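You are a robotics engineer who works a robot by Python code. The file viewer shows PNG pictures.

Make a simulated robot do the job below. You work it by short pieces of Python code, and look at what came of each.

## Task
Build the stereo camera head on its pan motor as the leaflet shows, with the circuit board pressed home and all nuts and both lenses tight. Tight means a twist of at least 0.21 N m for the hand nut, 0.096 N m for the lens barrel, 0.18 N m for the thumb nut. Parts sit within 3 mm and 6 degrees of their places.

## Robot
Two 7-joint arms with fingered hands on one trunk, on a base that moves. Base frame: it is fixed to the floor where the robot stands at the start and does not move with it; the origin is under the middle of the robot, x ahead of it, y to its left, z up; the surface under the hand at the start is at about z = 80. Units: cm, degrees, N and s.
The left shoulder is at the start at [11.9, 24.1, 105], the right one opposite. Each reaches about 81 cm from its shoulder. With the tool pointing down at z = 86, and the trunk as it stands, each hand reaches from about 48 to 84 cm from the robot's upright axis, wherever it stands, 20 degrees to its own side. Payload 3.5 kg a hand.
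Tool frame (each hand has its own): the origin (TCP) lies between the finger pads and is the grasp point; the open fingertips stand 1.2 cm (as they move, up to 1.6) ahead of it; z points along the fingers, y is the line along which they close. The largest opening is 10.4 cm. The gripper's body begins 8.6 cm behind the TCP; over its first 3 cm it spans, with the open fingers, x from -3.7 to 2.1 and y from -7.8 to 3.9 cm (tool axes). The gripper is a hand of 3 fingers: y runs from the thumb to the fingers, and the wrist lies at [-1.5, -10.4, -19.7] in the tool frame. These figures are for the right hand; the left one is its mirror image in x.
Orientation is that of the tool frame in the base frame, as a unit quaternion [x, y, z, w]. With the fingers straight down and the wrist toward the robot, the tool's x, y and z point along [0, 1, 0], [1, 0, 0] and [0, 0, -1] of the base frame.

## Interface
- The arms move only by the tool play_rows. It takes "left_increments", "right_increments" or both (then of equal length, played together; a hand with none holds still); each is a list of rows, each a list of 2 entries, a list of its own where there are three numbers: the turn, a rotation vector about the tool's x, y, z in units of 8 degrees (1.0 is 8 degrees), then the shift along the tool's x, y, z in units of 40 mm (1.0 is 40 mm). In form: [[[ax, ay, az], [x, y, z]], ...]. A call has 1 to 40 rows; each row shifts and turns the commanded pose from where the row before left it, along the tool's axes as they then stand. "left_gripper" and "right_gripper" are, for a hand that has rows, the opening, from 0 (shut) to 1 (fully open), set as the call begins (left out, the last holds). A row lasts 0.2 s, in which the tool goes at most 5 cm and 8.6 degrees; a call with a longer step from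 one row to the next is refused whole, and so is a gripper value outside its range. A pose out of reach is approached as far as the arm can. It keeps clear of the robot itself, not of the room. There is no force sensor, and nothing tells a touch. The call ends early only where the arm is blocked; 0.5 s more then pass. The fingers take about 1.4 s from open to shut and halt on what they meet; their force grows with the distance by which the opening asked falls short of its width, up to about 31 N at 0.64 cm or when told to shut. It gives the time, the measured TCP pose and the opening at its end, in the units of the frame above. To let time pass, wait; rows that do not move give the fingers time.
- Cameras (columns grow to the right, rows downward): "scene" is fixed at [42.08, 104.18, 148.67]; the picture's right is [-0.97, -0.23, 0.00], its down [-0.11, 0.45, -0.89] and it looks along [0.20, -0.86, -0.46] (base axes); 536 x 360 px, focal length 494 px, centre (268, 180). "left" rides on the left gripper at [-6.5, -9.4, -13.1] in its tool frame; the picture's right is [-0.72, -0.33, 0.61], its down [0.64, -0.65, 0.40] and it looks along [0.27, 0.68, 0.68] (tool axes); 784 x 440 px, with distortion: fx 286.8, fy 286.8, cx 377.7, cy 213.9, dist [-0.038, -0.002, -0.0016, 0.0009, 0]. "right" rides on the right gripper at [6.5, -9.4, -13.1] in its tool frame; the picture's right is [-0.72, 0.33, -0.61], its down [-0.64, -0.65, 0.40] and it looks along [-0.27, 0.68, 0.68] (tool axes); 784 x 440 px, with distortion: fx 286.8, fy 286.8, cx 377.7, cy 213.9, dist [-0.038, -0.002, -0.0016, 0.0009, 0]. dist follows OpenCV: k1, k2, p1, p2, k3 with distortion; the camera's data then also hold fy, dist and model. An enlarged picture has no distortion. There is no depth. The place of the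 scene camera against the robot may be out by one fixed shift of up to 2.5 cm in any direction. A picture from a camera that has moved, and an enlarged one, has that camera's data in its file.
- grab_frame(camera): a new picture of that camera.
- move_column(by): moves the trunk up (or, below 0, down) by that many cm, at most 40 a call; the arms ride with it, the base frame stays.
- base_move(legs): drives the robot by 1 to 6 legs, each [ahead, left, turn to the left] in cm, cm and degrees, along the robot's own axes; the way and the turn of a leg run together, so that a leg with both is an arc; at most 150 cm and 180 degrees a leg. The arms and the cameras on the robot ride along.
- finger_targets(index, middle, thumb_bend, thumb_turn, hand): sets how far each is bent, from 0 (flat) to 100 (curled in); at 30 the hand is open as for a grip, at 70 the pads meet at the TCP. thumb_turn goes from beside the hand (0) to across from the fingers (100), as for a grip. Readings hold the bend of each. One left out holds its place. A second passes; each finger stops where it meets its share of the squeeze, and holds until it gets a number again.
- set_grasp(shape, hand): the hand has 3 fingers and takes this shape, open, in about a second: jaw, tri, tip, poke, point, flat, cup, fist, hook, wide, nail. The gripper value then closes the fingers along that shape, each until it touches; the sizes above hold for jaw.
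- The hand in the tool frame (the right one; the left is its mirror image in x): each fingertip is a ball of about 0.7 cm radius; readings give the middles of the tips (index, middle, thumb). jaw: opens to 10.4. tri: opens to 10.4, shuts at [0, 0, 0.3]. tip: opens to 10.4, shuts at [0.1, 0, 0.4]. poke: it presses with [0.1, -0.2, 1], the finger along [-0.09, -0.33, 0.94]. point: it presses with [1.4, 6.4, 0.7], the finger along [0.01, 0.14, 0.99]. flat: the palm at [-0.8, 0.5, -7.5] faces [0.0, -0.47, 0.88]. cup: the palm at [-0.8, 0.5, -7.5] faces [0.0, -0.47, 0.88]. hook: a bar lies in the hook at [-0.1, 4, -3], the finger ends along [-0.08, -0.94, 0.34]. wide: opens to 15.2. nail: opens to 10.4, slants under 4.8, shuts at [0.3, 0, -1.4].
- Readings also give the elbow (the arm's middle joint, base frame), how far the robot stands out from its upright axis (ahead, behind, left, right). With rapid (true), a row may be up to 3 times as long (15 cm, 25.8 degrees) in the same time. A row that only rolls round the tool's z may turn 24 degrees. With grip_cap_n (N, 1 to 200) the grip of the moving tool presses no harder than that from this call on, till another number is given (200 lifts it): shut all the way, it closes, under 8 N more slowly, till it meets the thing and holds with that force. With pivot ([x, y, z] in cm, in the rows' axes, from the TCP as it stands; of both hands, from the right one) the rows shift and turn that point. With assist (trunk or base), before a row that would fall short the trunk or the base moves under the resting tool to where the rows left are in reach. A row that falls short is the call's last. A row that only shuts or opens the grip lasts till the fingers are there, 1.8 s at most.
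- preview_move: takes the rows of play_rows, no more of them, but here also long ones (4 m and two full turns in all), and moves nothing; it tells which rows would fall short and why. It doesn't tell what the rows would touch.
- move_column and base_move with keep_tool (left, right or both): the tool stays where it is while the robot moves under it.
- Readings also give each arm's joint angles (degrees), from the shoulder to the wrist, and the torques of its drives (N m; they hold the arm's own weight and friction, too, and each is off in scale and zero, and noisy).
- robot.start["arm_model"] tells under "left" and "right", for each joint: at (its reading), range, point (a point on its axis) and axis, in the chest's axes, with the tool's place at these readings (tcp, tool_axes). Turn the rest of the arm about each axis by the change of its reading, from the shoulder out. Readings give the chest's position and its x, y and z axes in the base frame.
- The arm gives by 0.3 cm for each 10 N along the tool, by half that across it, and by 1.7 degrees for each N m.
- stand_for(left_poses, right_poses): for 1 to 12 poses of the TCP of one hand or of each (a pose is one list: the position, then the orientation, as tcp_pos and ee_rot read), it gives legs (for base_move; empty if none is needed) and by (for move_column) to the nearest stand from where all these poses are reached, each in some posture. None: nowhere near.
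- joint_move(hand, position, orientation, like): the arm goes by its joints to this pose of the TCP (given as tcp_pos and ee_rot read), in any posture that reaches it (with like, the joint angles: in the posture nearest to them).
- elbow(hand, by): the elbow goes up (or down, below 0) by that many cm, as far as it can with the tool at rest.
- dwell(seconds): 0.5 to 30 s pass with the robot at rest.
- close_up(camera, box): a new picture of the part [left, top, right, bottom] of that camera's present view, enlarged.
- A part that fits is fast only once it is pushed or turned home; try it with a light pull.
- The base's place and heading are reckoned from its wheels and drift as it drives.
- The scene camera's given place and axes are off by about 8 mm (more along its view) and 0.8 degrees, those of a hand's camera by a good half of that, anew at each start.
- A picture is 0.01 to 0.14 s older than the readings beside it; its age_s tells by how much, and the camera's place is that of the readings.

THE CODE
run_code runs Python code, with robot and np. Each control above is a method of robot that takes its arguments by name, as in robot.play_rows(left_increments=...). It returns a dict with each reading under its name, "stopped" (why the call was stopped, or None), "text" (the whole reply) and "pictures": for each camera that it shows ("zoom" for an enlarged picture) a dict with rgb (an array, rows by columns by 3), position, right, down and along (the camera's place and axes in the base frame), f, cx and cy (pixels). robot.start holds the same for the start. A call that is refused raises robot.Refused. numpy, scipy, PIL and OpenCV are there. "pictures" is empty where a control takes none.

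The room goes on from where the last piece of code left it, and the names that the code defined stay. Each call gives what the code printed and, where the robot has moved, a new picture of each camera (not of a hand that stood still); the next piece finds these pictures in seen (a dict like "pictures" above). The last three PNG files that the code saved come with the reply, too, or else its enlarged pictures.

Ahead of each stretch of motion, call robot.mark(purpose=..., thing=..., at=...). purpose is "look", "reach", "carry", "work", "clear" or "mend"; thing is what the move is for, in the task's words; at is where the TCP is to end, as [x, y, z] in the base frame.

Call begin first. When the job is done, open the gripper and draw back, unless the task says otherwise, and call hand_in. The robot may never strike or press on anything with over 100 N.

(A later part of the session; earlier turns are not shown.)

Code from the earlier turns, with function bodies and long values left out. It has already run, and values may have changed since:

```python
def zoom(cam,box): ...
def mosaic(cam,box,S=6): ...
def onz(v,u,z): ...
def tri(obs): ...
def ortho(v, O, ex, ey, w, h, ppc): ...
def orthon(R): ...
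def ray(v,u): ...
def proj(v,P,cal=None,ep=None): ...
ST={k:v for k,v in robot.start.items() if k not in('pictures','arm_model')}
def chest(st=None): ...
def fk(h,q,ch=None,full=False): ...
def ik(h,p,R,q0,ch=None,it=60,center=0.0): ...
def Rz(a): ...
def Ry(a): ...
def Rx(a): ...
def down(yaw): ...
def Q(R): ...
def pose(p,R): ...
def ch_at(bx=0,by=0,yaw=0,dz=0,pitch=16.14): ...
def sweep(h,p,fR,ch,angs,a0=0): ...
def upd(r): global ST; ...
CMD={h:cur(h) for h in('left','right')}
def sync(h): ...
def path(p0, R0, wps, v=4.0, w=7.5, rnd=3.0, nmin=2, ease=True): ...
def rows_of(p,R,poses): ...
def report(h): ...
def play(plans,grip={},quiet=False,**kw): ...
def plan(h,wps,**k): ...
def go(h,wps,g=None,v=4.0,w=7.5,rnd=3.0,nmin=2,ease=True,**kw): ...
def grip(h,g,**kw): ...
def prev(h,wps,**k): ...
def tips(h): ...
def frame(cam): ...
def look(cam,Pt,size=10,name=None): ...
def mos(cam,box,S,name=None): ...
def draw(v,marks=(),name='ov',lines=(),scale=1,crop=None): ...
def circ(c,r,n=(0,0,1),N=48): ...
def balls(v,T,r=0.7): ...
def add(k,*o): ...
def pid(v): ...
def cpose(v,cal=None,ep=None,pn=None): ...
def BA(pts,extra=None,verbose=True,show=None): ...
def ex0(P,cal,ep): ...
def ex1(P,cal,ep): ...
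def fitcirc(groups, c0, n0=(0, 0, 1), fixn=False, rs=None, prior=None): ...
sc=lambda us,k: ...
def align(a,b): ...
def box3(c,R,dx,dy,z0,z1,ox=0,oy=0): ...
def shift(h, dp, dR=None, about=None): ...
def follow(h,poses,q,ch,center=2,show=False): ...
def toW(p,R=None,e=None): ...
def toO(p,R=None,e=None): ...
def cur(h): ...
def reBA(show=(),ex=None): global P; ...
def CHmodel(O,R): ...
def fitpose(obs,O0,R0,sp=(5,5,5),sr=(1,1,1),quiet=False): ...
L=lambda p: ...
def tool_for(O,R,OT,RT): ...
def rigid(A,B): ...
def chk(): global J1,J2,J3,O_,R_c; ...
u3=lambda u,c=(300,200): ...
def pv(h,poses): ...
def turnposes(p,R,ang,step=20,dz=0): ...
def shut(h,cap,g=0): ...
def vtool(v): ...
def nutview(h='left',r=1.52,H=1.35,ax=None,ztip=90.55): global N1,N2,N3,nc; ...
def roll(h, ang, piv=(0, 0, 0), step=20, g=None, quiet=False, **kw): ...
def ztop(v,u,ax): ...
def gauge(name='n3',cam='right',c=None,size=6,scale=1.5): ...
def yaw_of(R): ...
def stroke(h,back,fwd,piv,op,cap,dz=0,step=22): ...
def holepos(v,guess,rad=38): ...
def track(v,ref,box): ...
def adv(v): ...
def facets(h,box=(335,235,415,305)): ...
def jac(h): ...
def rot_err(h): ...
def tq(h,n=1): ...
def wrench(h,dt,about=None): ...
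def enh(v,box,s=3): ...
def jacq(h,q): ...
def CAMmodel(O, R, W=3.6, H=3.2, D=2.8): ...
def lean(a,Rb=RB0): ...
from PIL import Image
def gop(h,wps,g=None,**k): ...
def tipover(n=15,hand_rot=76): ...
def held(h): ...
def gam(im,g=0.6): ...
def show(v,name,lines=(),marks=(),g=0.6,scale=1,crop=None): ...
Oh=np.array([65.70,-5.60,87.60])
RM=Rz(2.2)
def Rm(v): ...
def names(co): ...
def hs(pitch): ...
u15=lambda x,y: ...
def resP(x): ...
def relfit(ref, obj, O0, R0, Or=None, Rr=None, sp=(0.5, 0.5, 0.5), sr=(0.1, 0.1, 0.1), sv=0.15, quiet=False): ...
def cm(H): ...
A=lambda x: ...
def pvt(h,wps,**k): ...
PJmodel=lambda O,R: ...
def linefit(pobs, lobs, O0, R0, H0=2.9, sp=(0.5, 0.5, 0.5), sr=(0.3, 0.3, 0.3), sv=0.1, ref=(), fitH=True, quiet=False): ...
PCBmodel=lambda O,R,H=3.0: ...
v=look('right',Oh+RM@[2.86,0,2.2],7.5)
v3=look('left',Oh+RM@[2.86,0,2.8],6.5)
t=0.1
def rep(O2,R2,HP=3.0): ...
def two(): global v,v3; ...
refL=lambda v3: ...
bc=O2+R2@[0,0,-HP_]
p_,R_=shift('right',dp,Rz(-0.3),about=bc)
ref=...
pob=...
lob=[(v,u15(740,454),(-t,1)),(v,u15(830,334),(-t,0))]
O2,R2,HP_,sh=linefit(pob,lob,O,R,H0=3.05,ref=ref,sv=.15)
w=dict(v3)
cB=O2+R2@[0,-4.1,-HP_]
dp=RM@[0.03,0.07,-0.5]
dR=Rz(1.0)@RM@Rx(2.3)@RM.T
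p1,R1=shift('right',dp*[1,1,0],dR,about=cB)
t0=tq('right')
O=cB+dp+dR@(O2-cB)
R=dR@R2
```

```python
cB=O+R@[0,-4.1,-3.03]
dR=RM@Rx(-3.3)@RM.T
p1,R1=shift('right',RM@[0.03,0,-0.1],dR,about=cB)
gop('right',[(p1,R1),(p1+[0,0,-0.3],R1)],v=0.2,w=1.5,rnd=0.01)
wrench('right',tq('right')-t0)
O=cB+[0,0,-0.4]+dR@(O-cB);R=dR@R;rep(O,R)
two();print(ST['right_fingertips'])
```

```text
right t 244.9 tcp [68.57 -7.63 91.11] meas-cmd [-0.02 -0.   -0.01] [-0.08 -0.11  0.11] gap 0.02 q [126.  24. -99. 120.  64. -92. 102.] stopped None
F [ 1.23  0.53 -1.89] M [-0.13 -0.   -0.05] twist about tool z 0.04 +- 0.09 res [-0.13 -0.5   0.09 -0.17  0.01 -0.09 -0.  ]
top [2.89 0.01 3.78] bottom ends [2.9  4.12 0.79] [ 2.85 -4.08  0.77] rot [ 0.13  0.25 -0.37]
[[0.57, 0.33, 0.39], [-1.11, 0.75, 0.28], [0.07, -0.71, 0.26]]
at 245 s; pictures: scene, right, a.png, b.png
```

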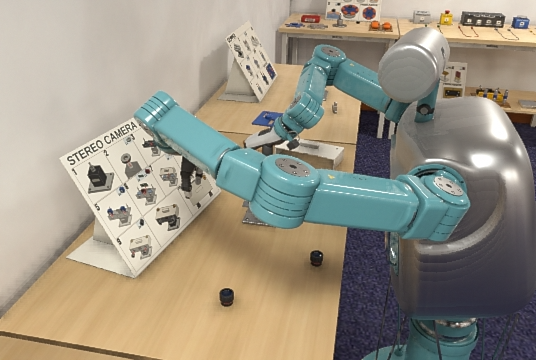

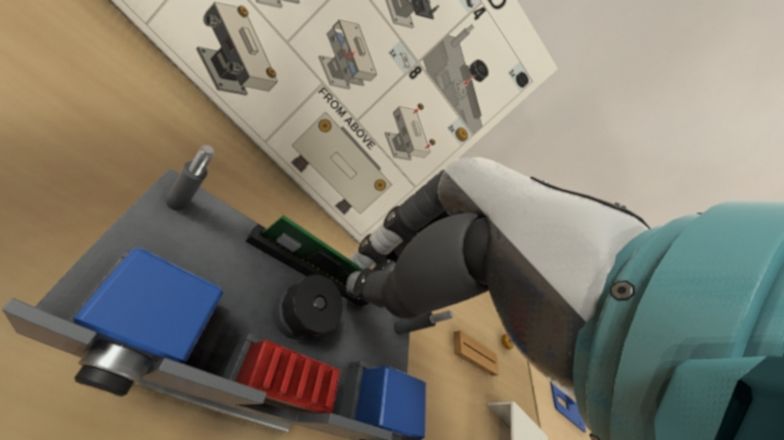

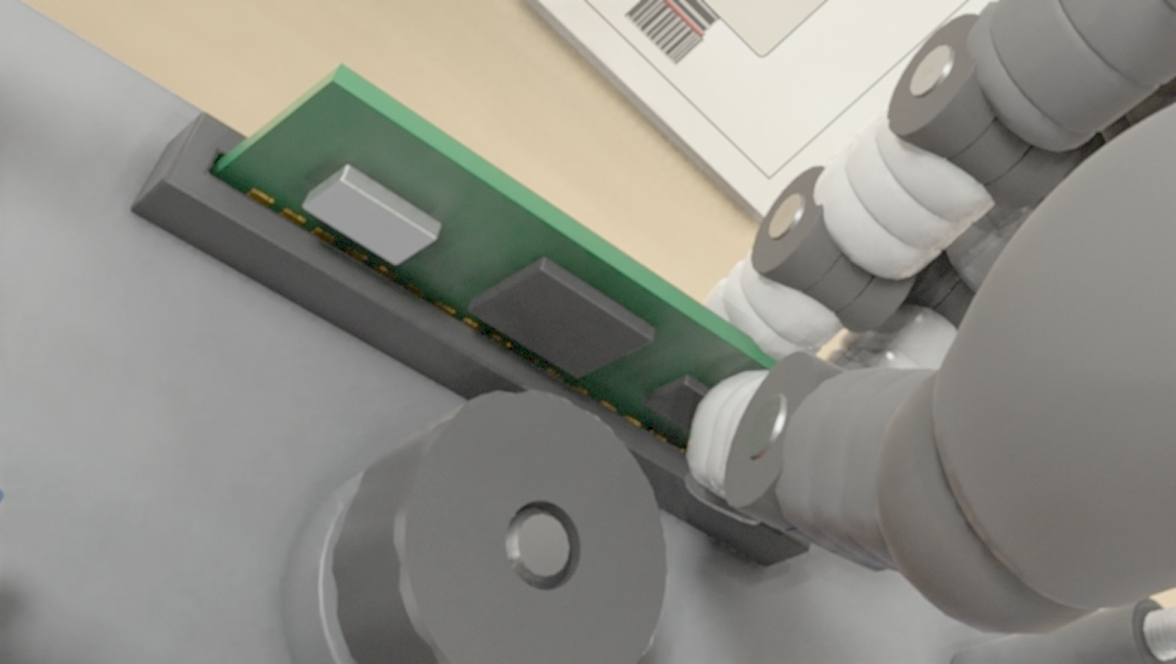

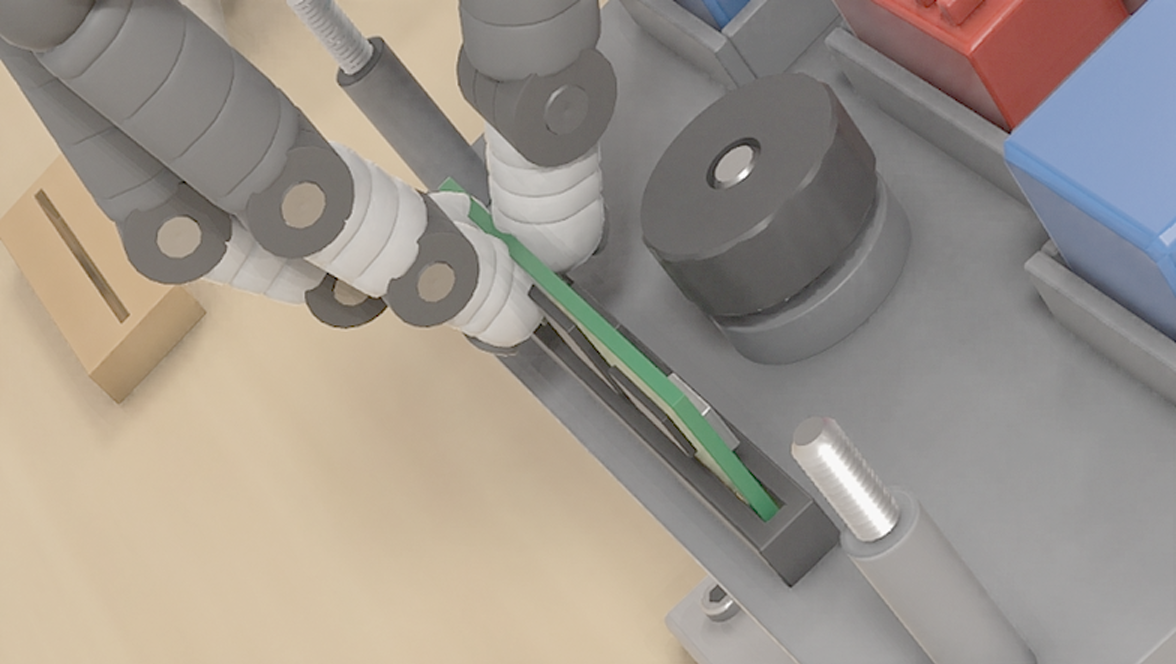

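```python
cp,cR=CMD['right']
robot.mark(purpose='work',thing='circuit board',at=(cp+[0,0,-0.5]).tolist())
gop('right',[(cp+[0,0,-0.5],cR)],v=0.2)
wrench('right',tq('right')-t0)
two();print(ST['right_fingertips'])
```

```text
right t 246.0 tcp [68.51 -7.49 90.99] meas-cmd [-0.08  0.14  0.37] [ 0.06 -0.28  0.28] gap 0.02 q [125.  24. -99. 120.  63. -92. 102.] stopped None
F [ 0.34 -1.74 -8.13] M [-0.07  0.06 -0.01] twist about tool z 0.00 +- 0.09 res [ 0.16 -0.3  -0.07 -0.21  0.06 -0.01 -0.  ]
[[0.6, 0.24, 0.41], [-1.02, 0.6, 0.3], [0.07, -0.71, 0.26]]
at 246 s; pictures: scene, a.png, b.png
```

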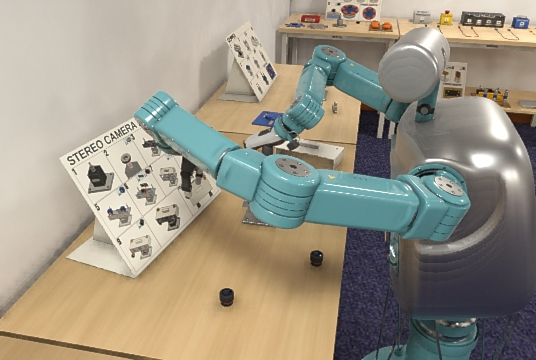

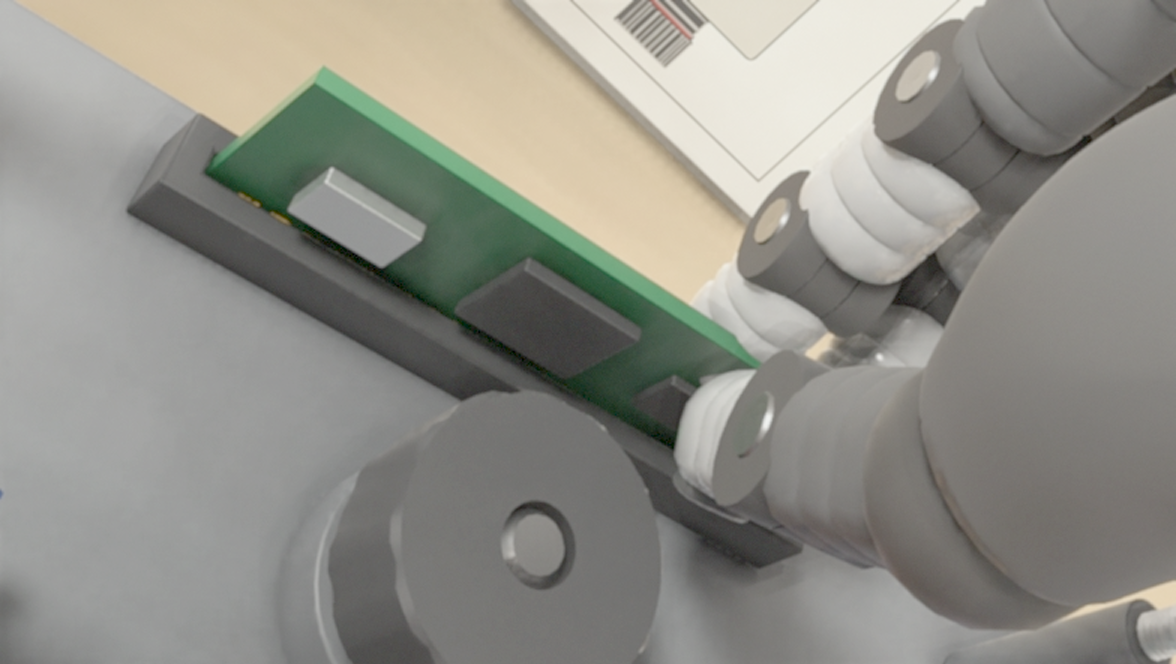

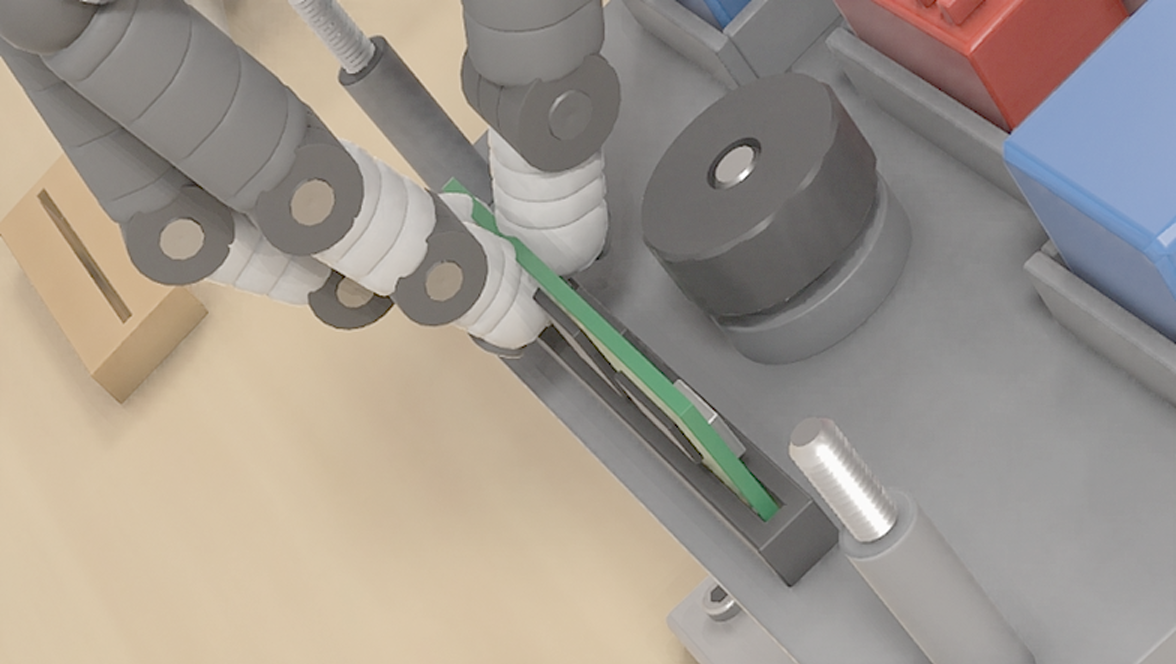

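```python
cp,cR=CMD['right']
play({'right':[(cp+[0,0,0.35],cR)]},quiet=True)
grip('right',0.9,quiet=True)
Rp=down(2.2)
top=Oh+RM@[2.86,0,3.68]
pp=top+RM@[-0.42,0.25,1.1]
robot.mark(purpose='work',thing='circuit board',at=(pp+[0,0,-0.3]).tolist())
gop('right',[(cp+[0,0,2.6],cR),(pp+[0,0,0.7],Rp)],v=1.5,w=5,rnd=0.5)
grip('right',0,grip_cap_n=25)
two();print(ST['right_fingertips'],(tips('right')-Oh)@RM)
```

```text
right t 249.5 tcp [68.17 -5.22 93.06] meas-cmd [ 0.04  0.04 -0.02] [-0.08 -0.08  0.18] gap 1.07 q [125.  26. -94. 117.  70. -85.  90.] stopped None
right t 250.7 tcp [68.14 -5.23 93.08] meas-cmd [0.01 0.03 0.  ] [-0.16 -0.    0.02] gap 0.01 q [125.  26. -94. 117.  70. -85.  90.] stopped None
[[0.43, 0.51, 0.41], [-1.06, 0.34, 0.23], [-0.16, -0.23, 0.26]] [[ 2.96  0.71  5.07]
 [ 2.79 -0.78  5.25]
 [ 2.22  0.12  5.22]]
at 251 s; pictures: scene, right, a.png, b.png
```

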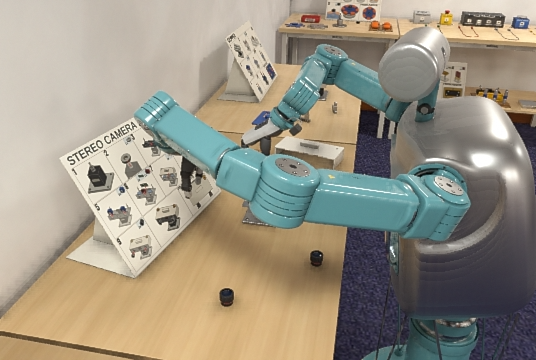

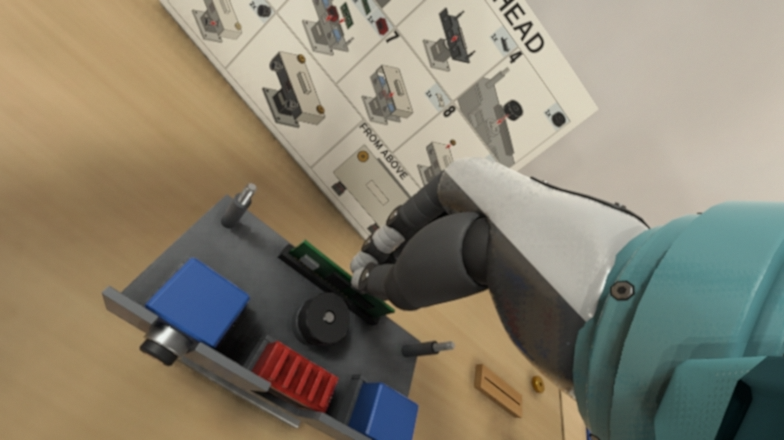

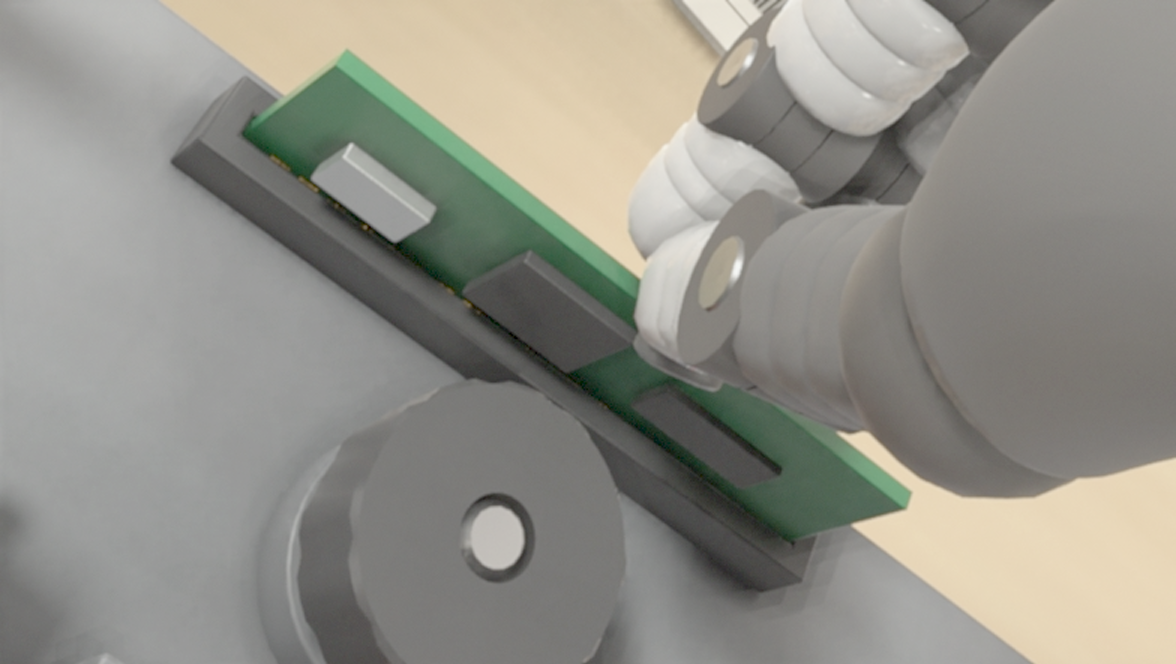

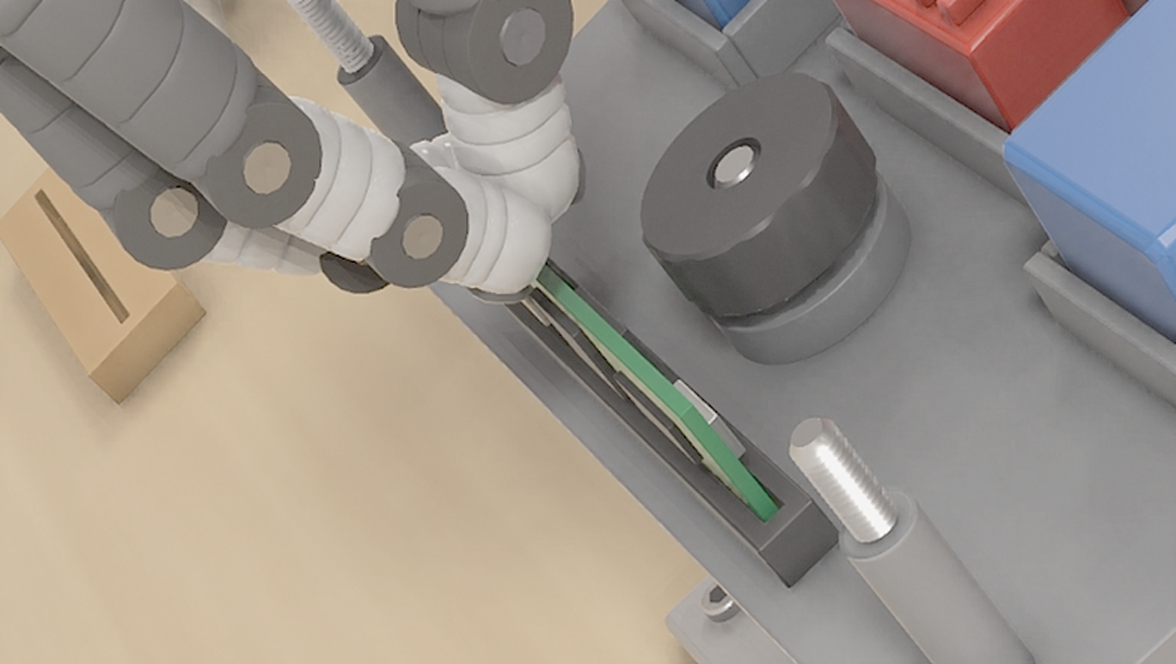

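```python
ref=[(v,u15(241,137),(2.72,4.21,1.48)),(v,u15(198,139),(2.38,4.53,1.48)),(v,u15(245,75),(3.35,4.53,1.48)),(v,u15(803,580),(2.38,-4.53,1.48)),(v,u15(793,547),(2.72,-4.21,1.48))]+refL(v3)
pob=[(v,u15(337,66),(-t,4.1,0)),(v,u15(348,49),(t,4.1,0)),(v,u15(907,510),(-t,-4.1,0)),(v,u15(912,494),(t,-4.1,0)),(v3,u15(681,417),(t,4.1,0)),(v3,u15(692,405),(-t,4.1,0))]
O2,R2,HP_,sh=linefit(pob,[],top,RM,H0=3.03,ref=ref,sv=.15,fitH=False,sr=(.1,.02,.02));rep(O2,R2,HP_)
before=v3
cp,cR=CMD['right'];t0=tq('right');z0=cur('right')[0][2]
gop('right',[(cp+RM@[-0.08,0,-0.6],cR),(cp+RM@[-0.08,0,-1.55],cR)],v=0.35,rnd=0.01)
wrench('right',tq('right')-t0);print(ST['right_fingertips'],(tips('right')-Oh)@RM)
two()
```

```text
res [0.03 0.02 0.02 0.04 0.03 0.03 0.03 0.02 0.01 0.04 0.02 0.02 0.01 0.   0.01 0.01] [] H 3.03 shifts [[-0.18  0.25 -0.02]
 [-0.12  0.09  0.01]] sd [0.03 0.04 0.06] [0.56 1.14 0.39]
top [2.83 0.04 3.75] bottom ends [2.9  4.09 0.66] [ 2.75 -4.11  0.78] rot [-0.88  0.01 -1.02]
right t 252.5 tcp [68.03 -5.22 92.22] meas-cmd [-0.02  0.04  0.69] [ 0.34 -0.8   0.02] gap 0.01 q [126.  26. -96. 118.  69. -84.  91.] stopped None
F [ -1.76   1.46 -14.1 ] M [-0.12  0.   -0.03] twist about tool z 0.03 +- 0.09 res [-0.   -0.44  0.04 -0.14  0.01 -0.07 -0.  ]
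[[0.53, 0.42, 0.33], [-1.23, 0.19, 0.23], [-0.21, -0.02, 0.06]] [[ 2.76  0.82  4.3 ]
 [ 2.53 -0.94  4.39]
 [ 2.32  0.08  4.56]]
at 252 s; pictures: scene, right, a.png, b.png
```

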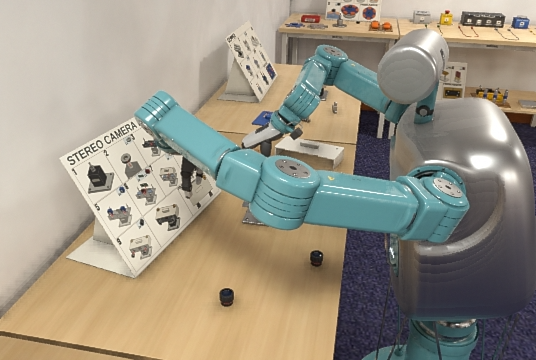

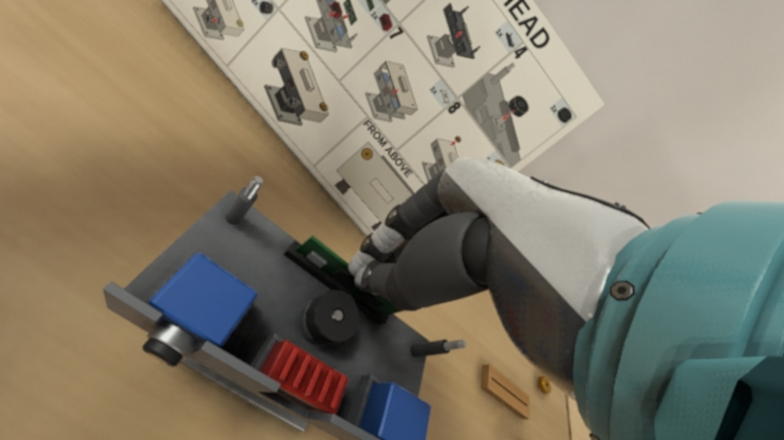

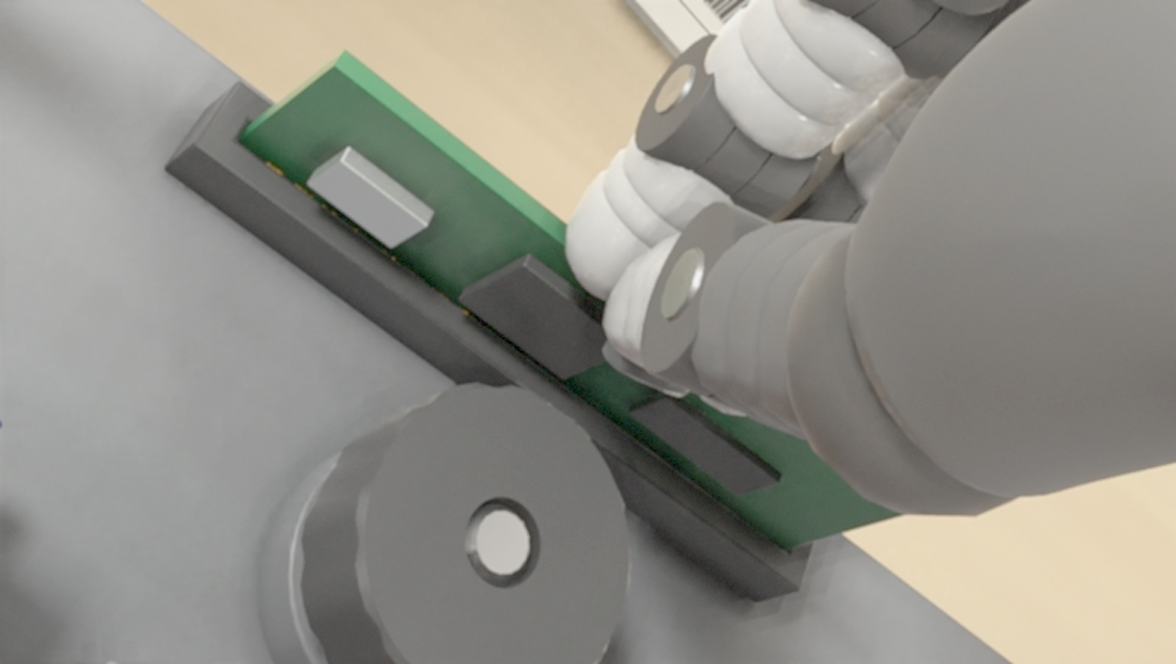

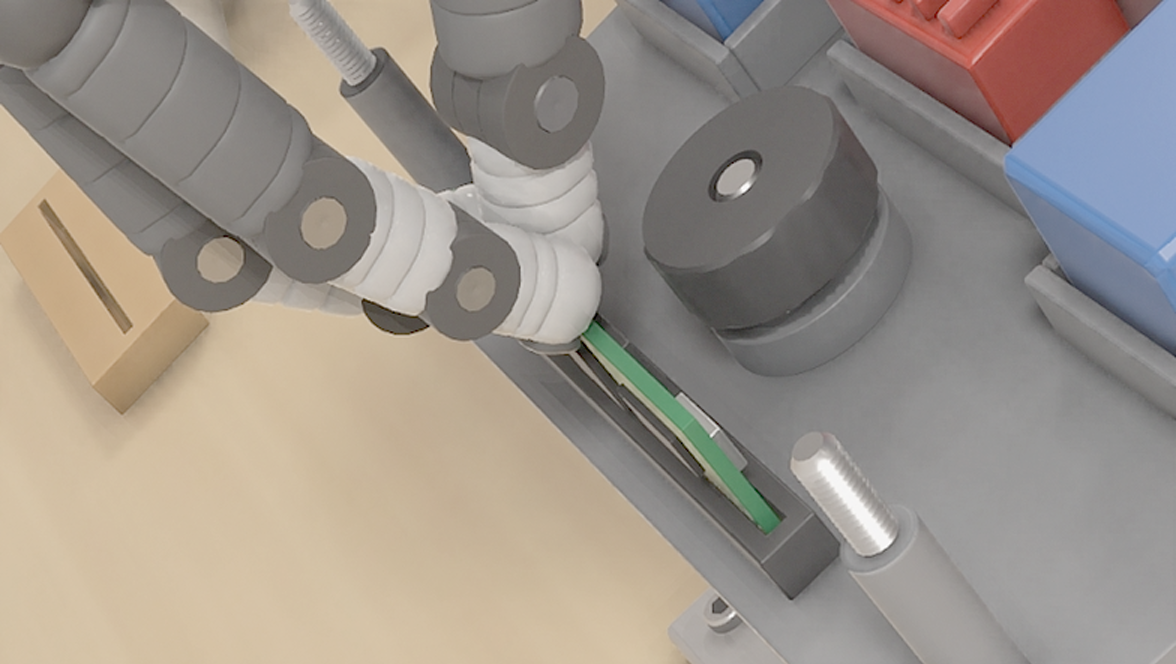

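```python
cp,cR=CMD['right']
gop('right',[(cp+RM@[0.1,0,-0.8],cR)],v=0.25)
wrench('right',tq('right')-t0);print(ST['right_fingertips'],(tips('right')-Oh)@RM)
two()
```

```text
right t 253.7 tcp [68.19 -5.09 92.23] meas-cmd [0.04 0.17 1.5 ] [ 0.59 -1.2   0.02] gap 0.01 q [126.  26. -96. 118.  68. -84.  92.] stopped None
F [ -0.22   0.88 -29.21] M [ 0.02 -0.07  0.14] twist about tool z -0.14 +- 0.09 res [ 0.09  0.1  -0.13  0.18 -0.05  0.02  0.  ]
[[0.52, 0.28, 0.32], [-1.12, 0.0, 0.2], [-0.19, -0.13, 0.17]] [[ 2.79  0.94  4.32]
 [ 2.51 -0.7   4.42]
 [ 2.38  0.23  4.46]]
at 254 s; pictures: scene, a.png, b.png
```

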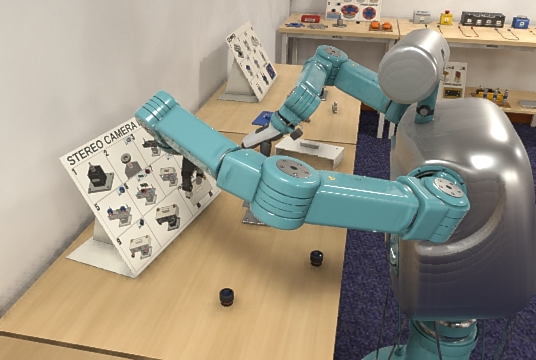

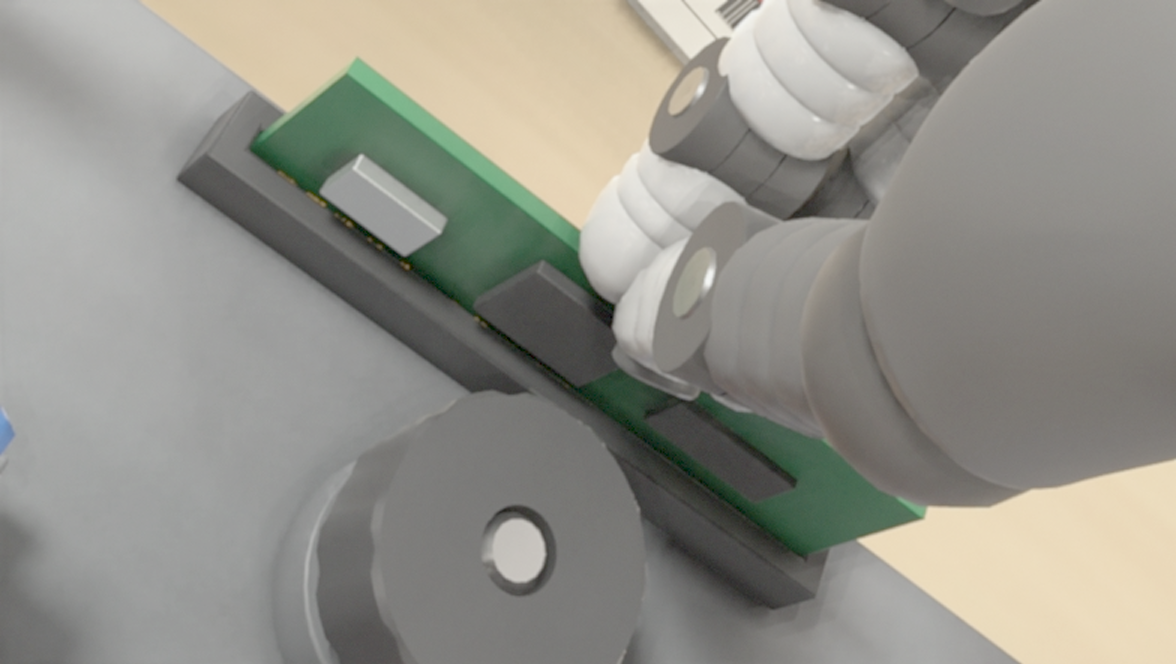

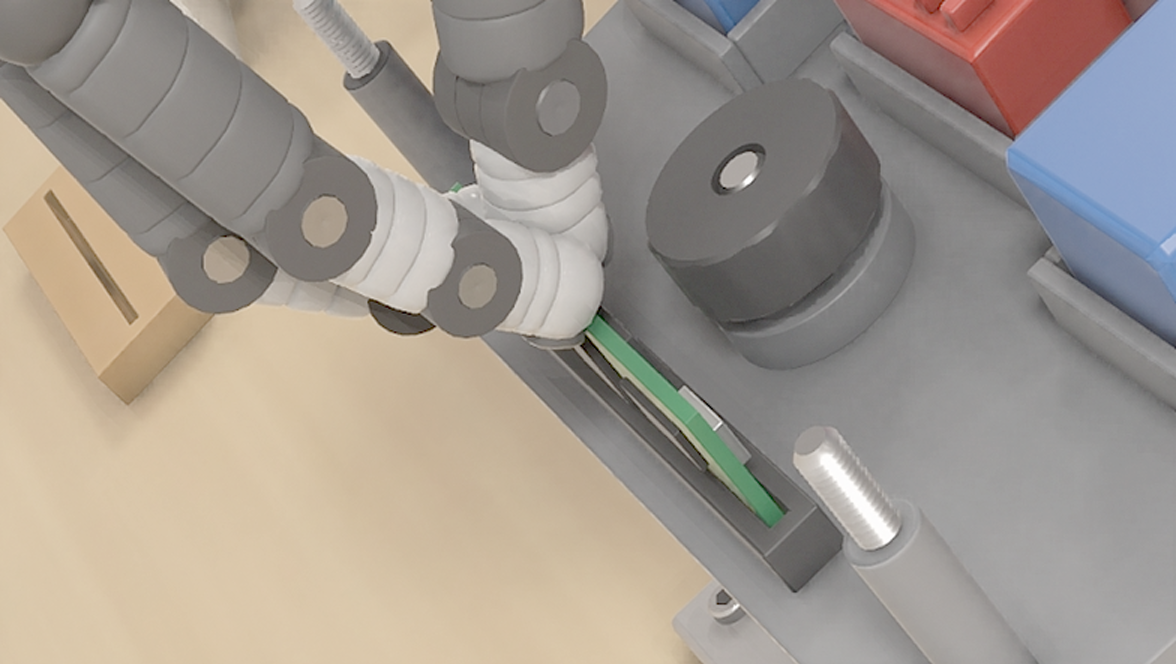

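```python
cp,cR=CMD['right']
pq=top+RM@[-0.12,-1.9,-0.15]
robot.mark(purpose='work',thing='circuit board',at=pq.tolist())
gop('right',[(cp+[0,0,2.2],cR)],v=1.0)
gop('right',[(pq+[0,0,1.7],cR)],g=1.0,v=0.8)
grip('right',1.0,quiet=True)
gop('right',[(pq,cR)],v=0.8)
shut('right',3)
t0=tq('right');two();Image.fromarray(gam(v3['rgb'],.45)).resize((1176,664)).save('c.png')
cp,cR=CMD['right']
gop('right',[(cp+[0,0,0.45],cR)],v=0.15)
wrench('right',tq('right')-t0);print(ST['right_fingertips'],(tips('right')-Oh)@RM)
two()
```

```text
right t 254.7 tcp [68.06 -5.16 92.92] meas-cmd [-0.09  0.1  -0.01] [-0.16 -0.    0.1 ] gap 0.01 q [126.  26. -94. 117.  71. -85.  90.] stopped None
right t 256.0 tcp [68.36 -7.35 92.91] meas-cmd [-0.15  0.04  0.08] [-0.08 -0.08  0.1 ] gap 0.91 q [126.  30. -94. 119.  70. -84.  88.] stopped None
right t 257.5 tcp [68.45 -7.43 91.21] meas-cmd [-0.06 -0.04  0.08] [-0.16 -0.    0.1 ] gap 0.91 q [125.  30. -97. 119.  68. -83.  89.] stopped None
right t 258.5 tcp [68.56 -7.46 91.16] meas-cmd [ 0.05 -0.07  0.03] [-0.16 -0.    0.1 ] gap 0.05 q [125.  30. -97. 119.  68. -83.  89.] stopped None
[[0.51, 0.76, 0.33], [-1.1, 0.74, 0.41], [0.02, -0.78, 0.34]]
right t 259.4 tcp [68.35 -7.28 91.54] meas-cmd [-0.16  0.11 -0.04] [-0.16 -0.17  0.1 ] gap 0.12 q [125.  30. -96. 119.  68. -83.  89.] stopped None
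F [-1.26 -0.17  3.89] M [0.13 0.16 0.14] twist about tool z -0.14 +- 0.09 res [ 0.1   0.41 -0.01 -0.23  0.12  0.11 -0.01]
[[0.51, 0.76, 0.33], [-1.1, 0.74, 0.41], [0.0, -0.78, 0.25]] [[ 3.35 -1.27  3.61]
 [ 3.33 -2.88  3.54]
 [ 1.81 -1.78  3.69]]
at 259 s; pictures: scene, right, c.png, a.png, b.png
```

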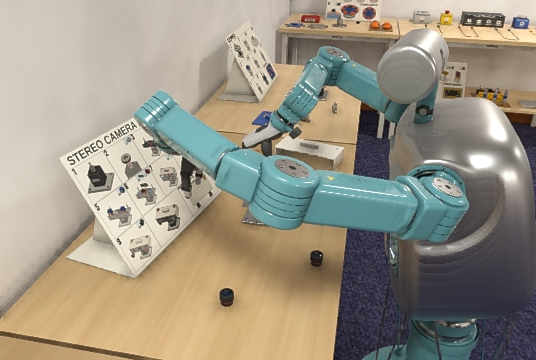

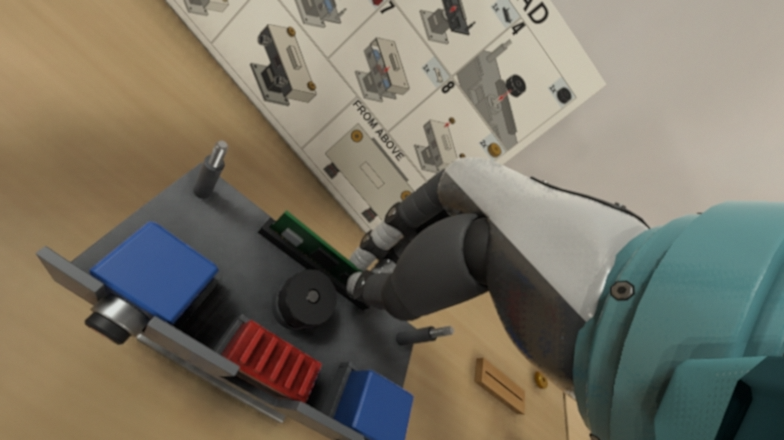

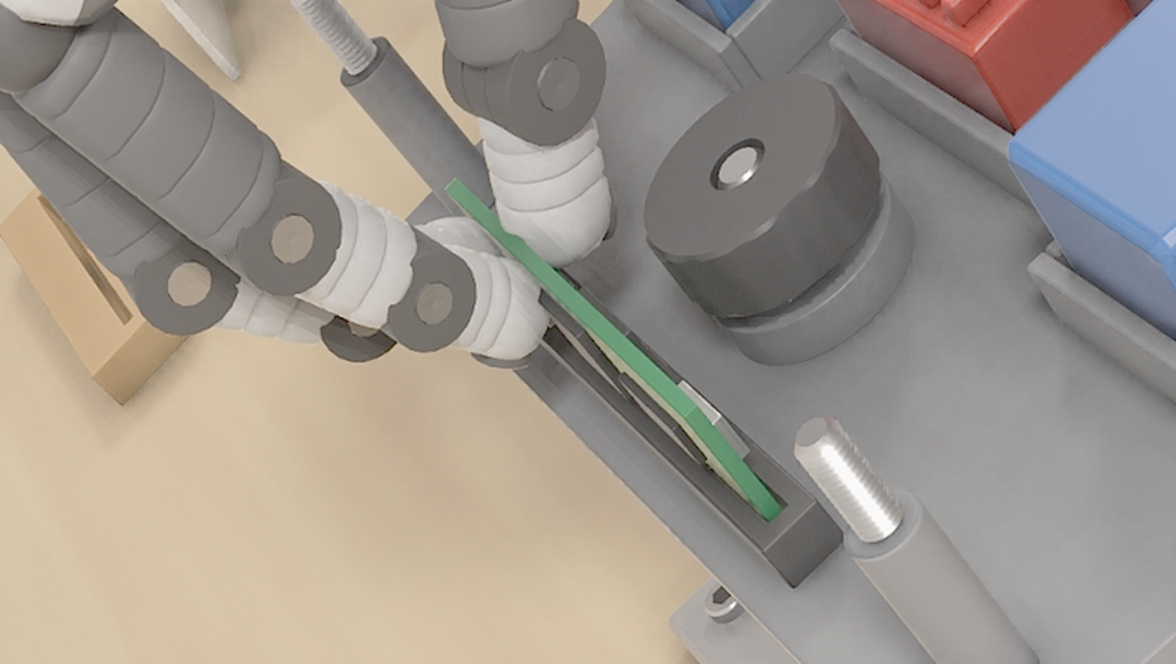

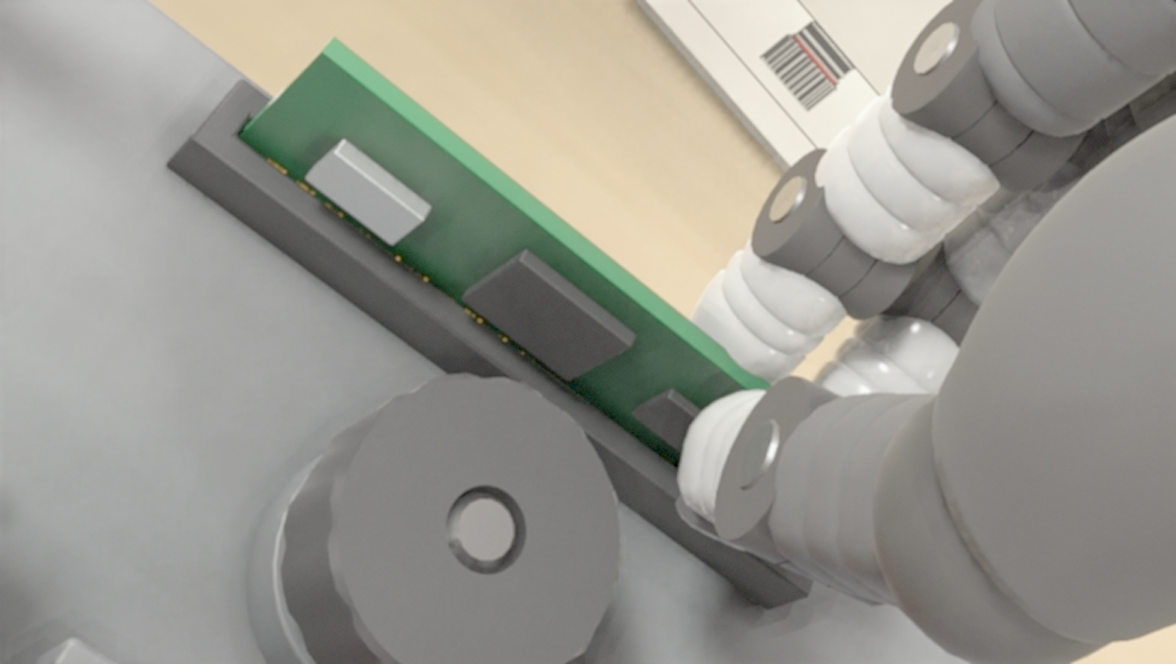

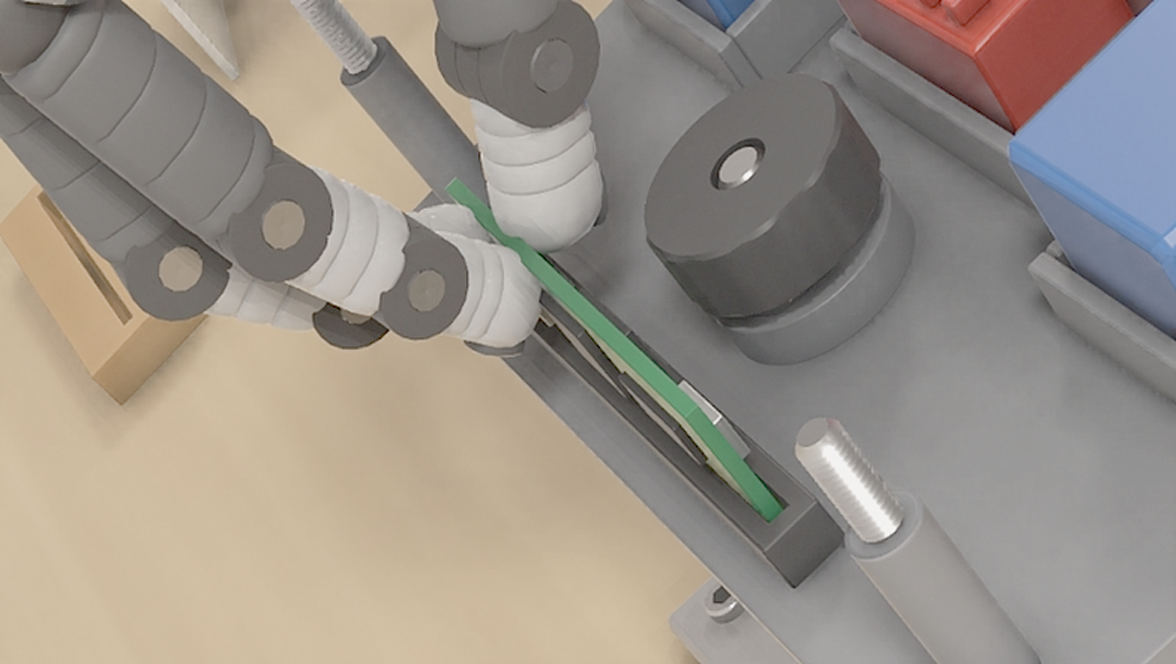

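```python
cp,cR=CMD['right']
robot.mark(purpose='clear',thing='circuit board',at=(cp+[0,0,4]).tolist())
grip('right',1.0,quiet=True)
robot.mark(purpose='reach',thing='cover',at=[59.5,-43.5,85])
gop('right',[(cp+[0,0,4.5],cR),(A([64,-25,96]),down(-45)),(A([59.7,-42.5,91]),down(-103))],g=3.6,v=4,w=7.8)
hc=A([59.5,-43.0,84.5])
v=look('right',hc,20);show(v,'a',g=1.2,scale=1.5)
v3=look('left',hc,14);show(v3,'b',g=1.2,scale=1.5)
v4=look('scene',hc,16);show(v4,'c',g=1.2,scale=1.5);
```

```text
right t 264.6 tcp [ 59.52 -42.61  90.95] meas-cmd [-0.18 -0.11 -0.05] [ 0.1  -0.13  0.21] gap 3.72 q [ 150.   66. -128.  120.   86. -116.  147.] stopped None
at 265 s; pictures: scene, right, a.png, b.png, c.png
```

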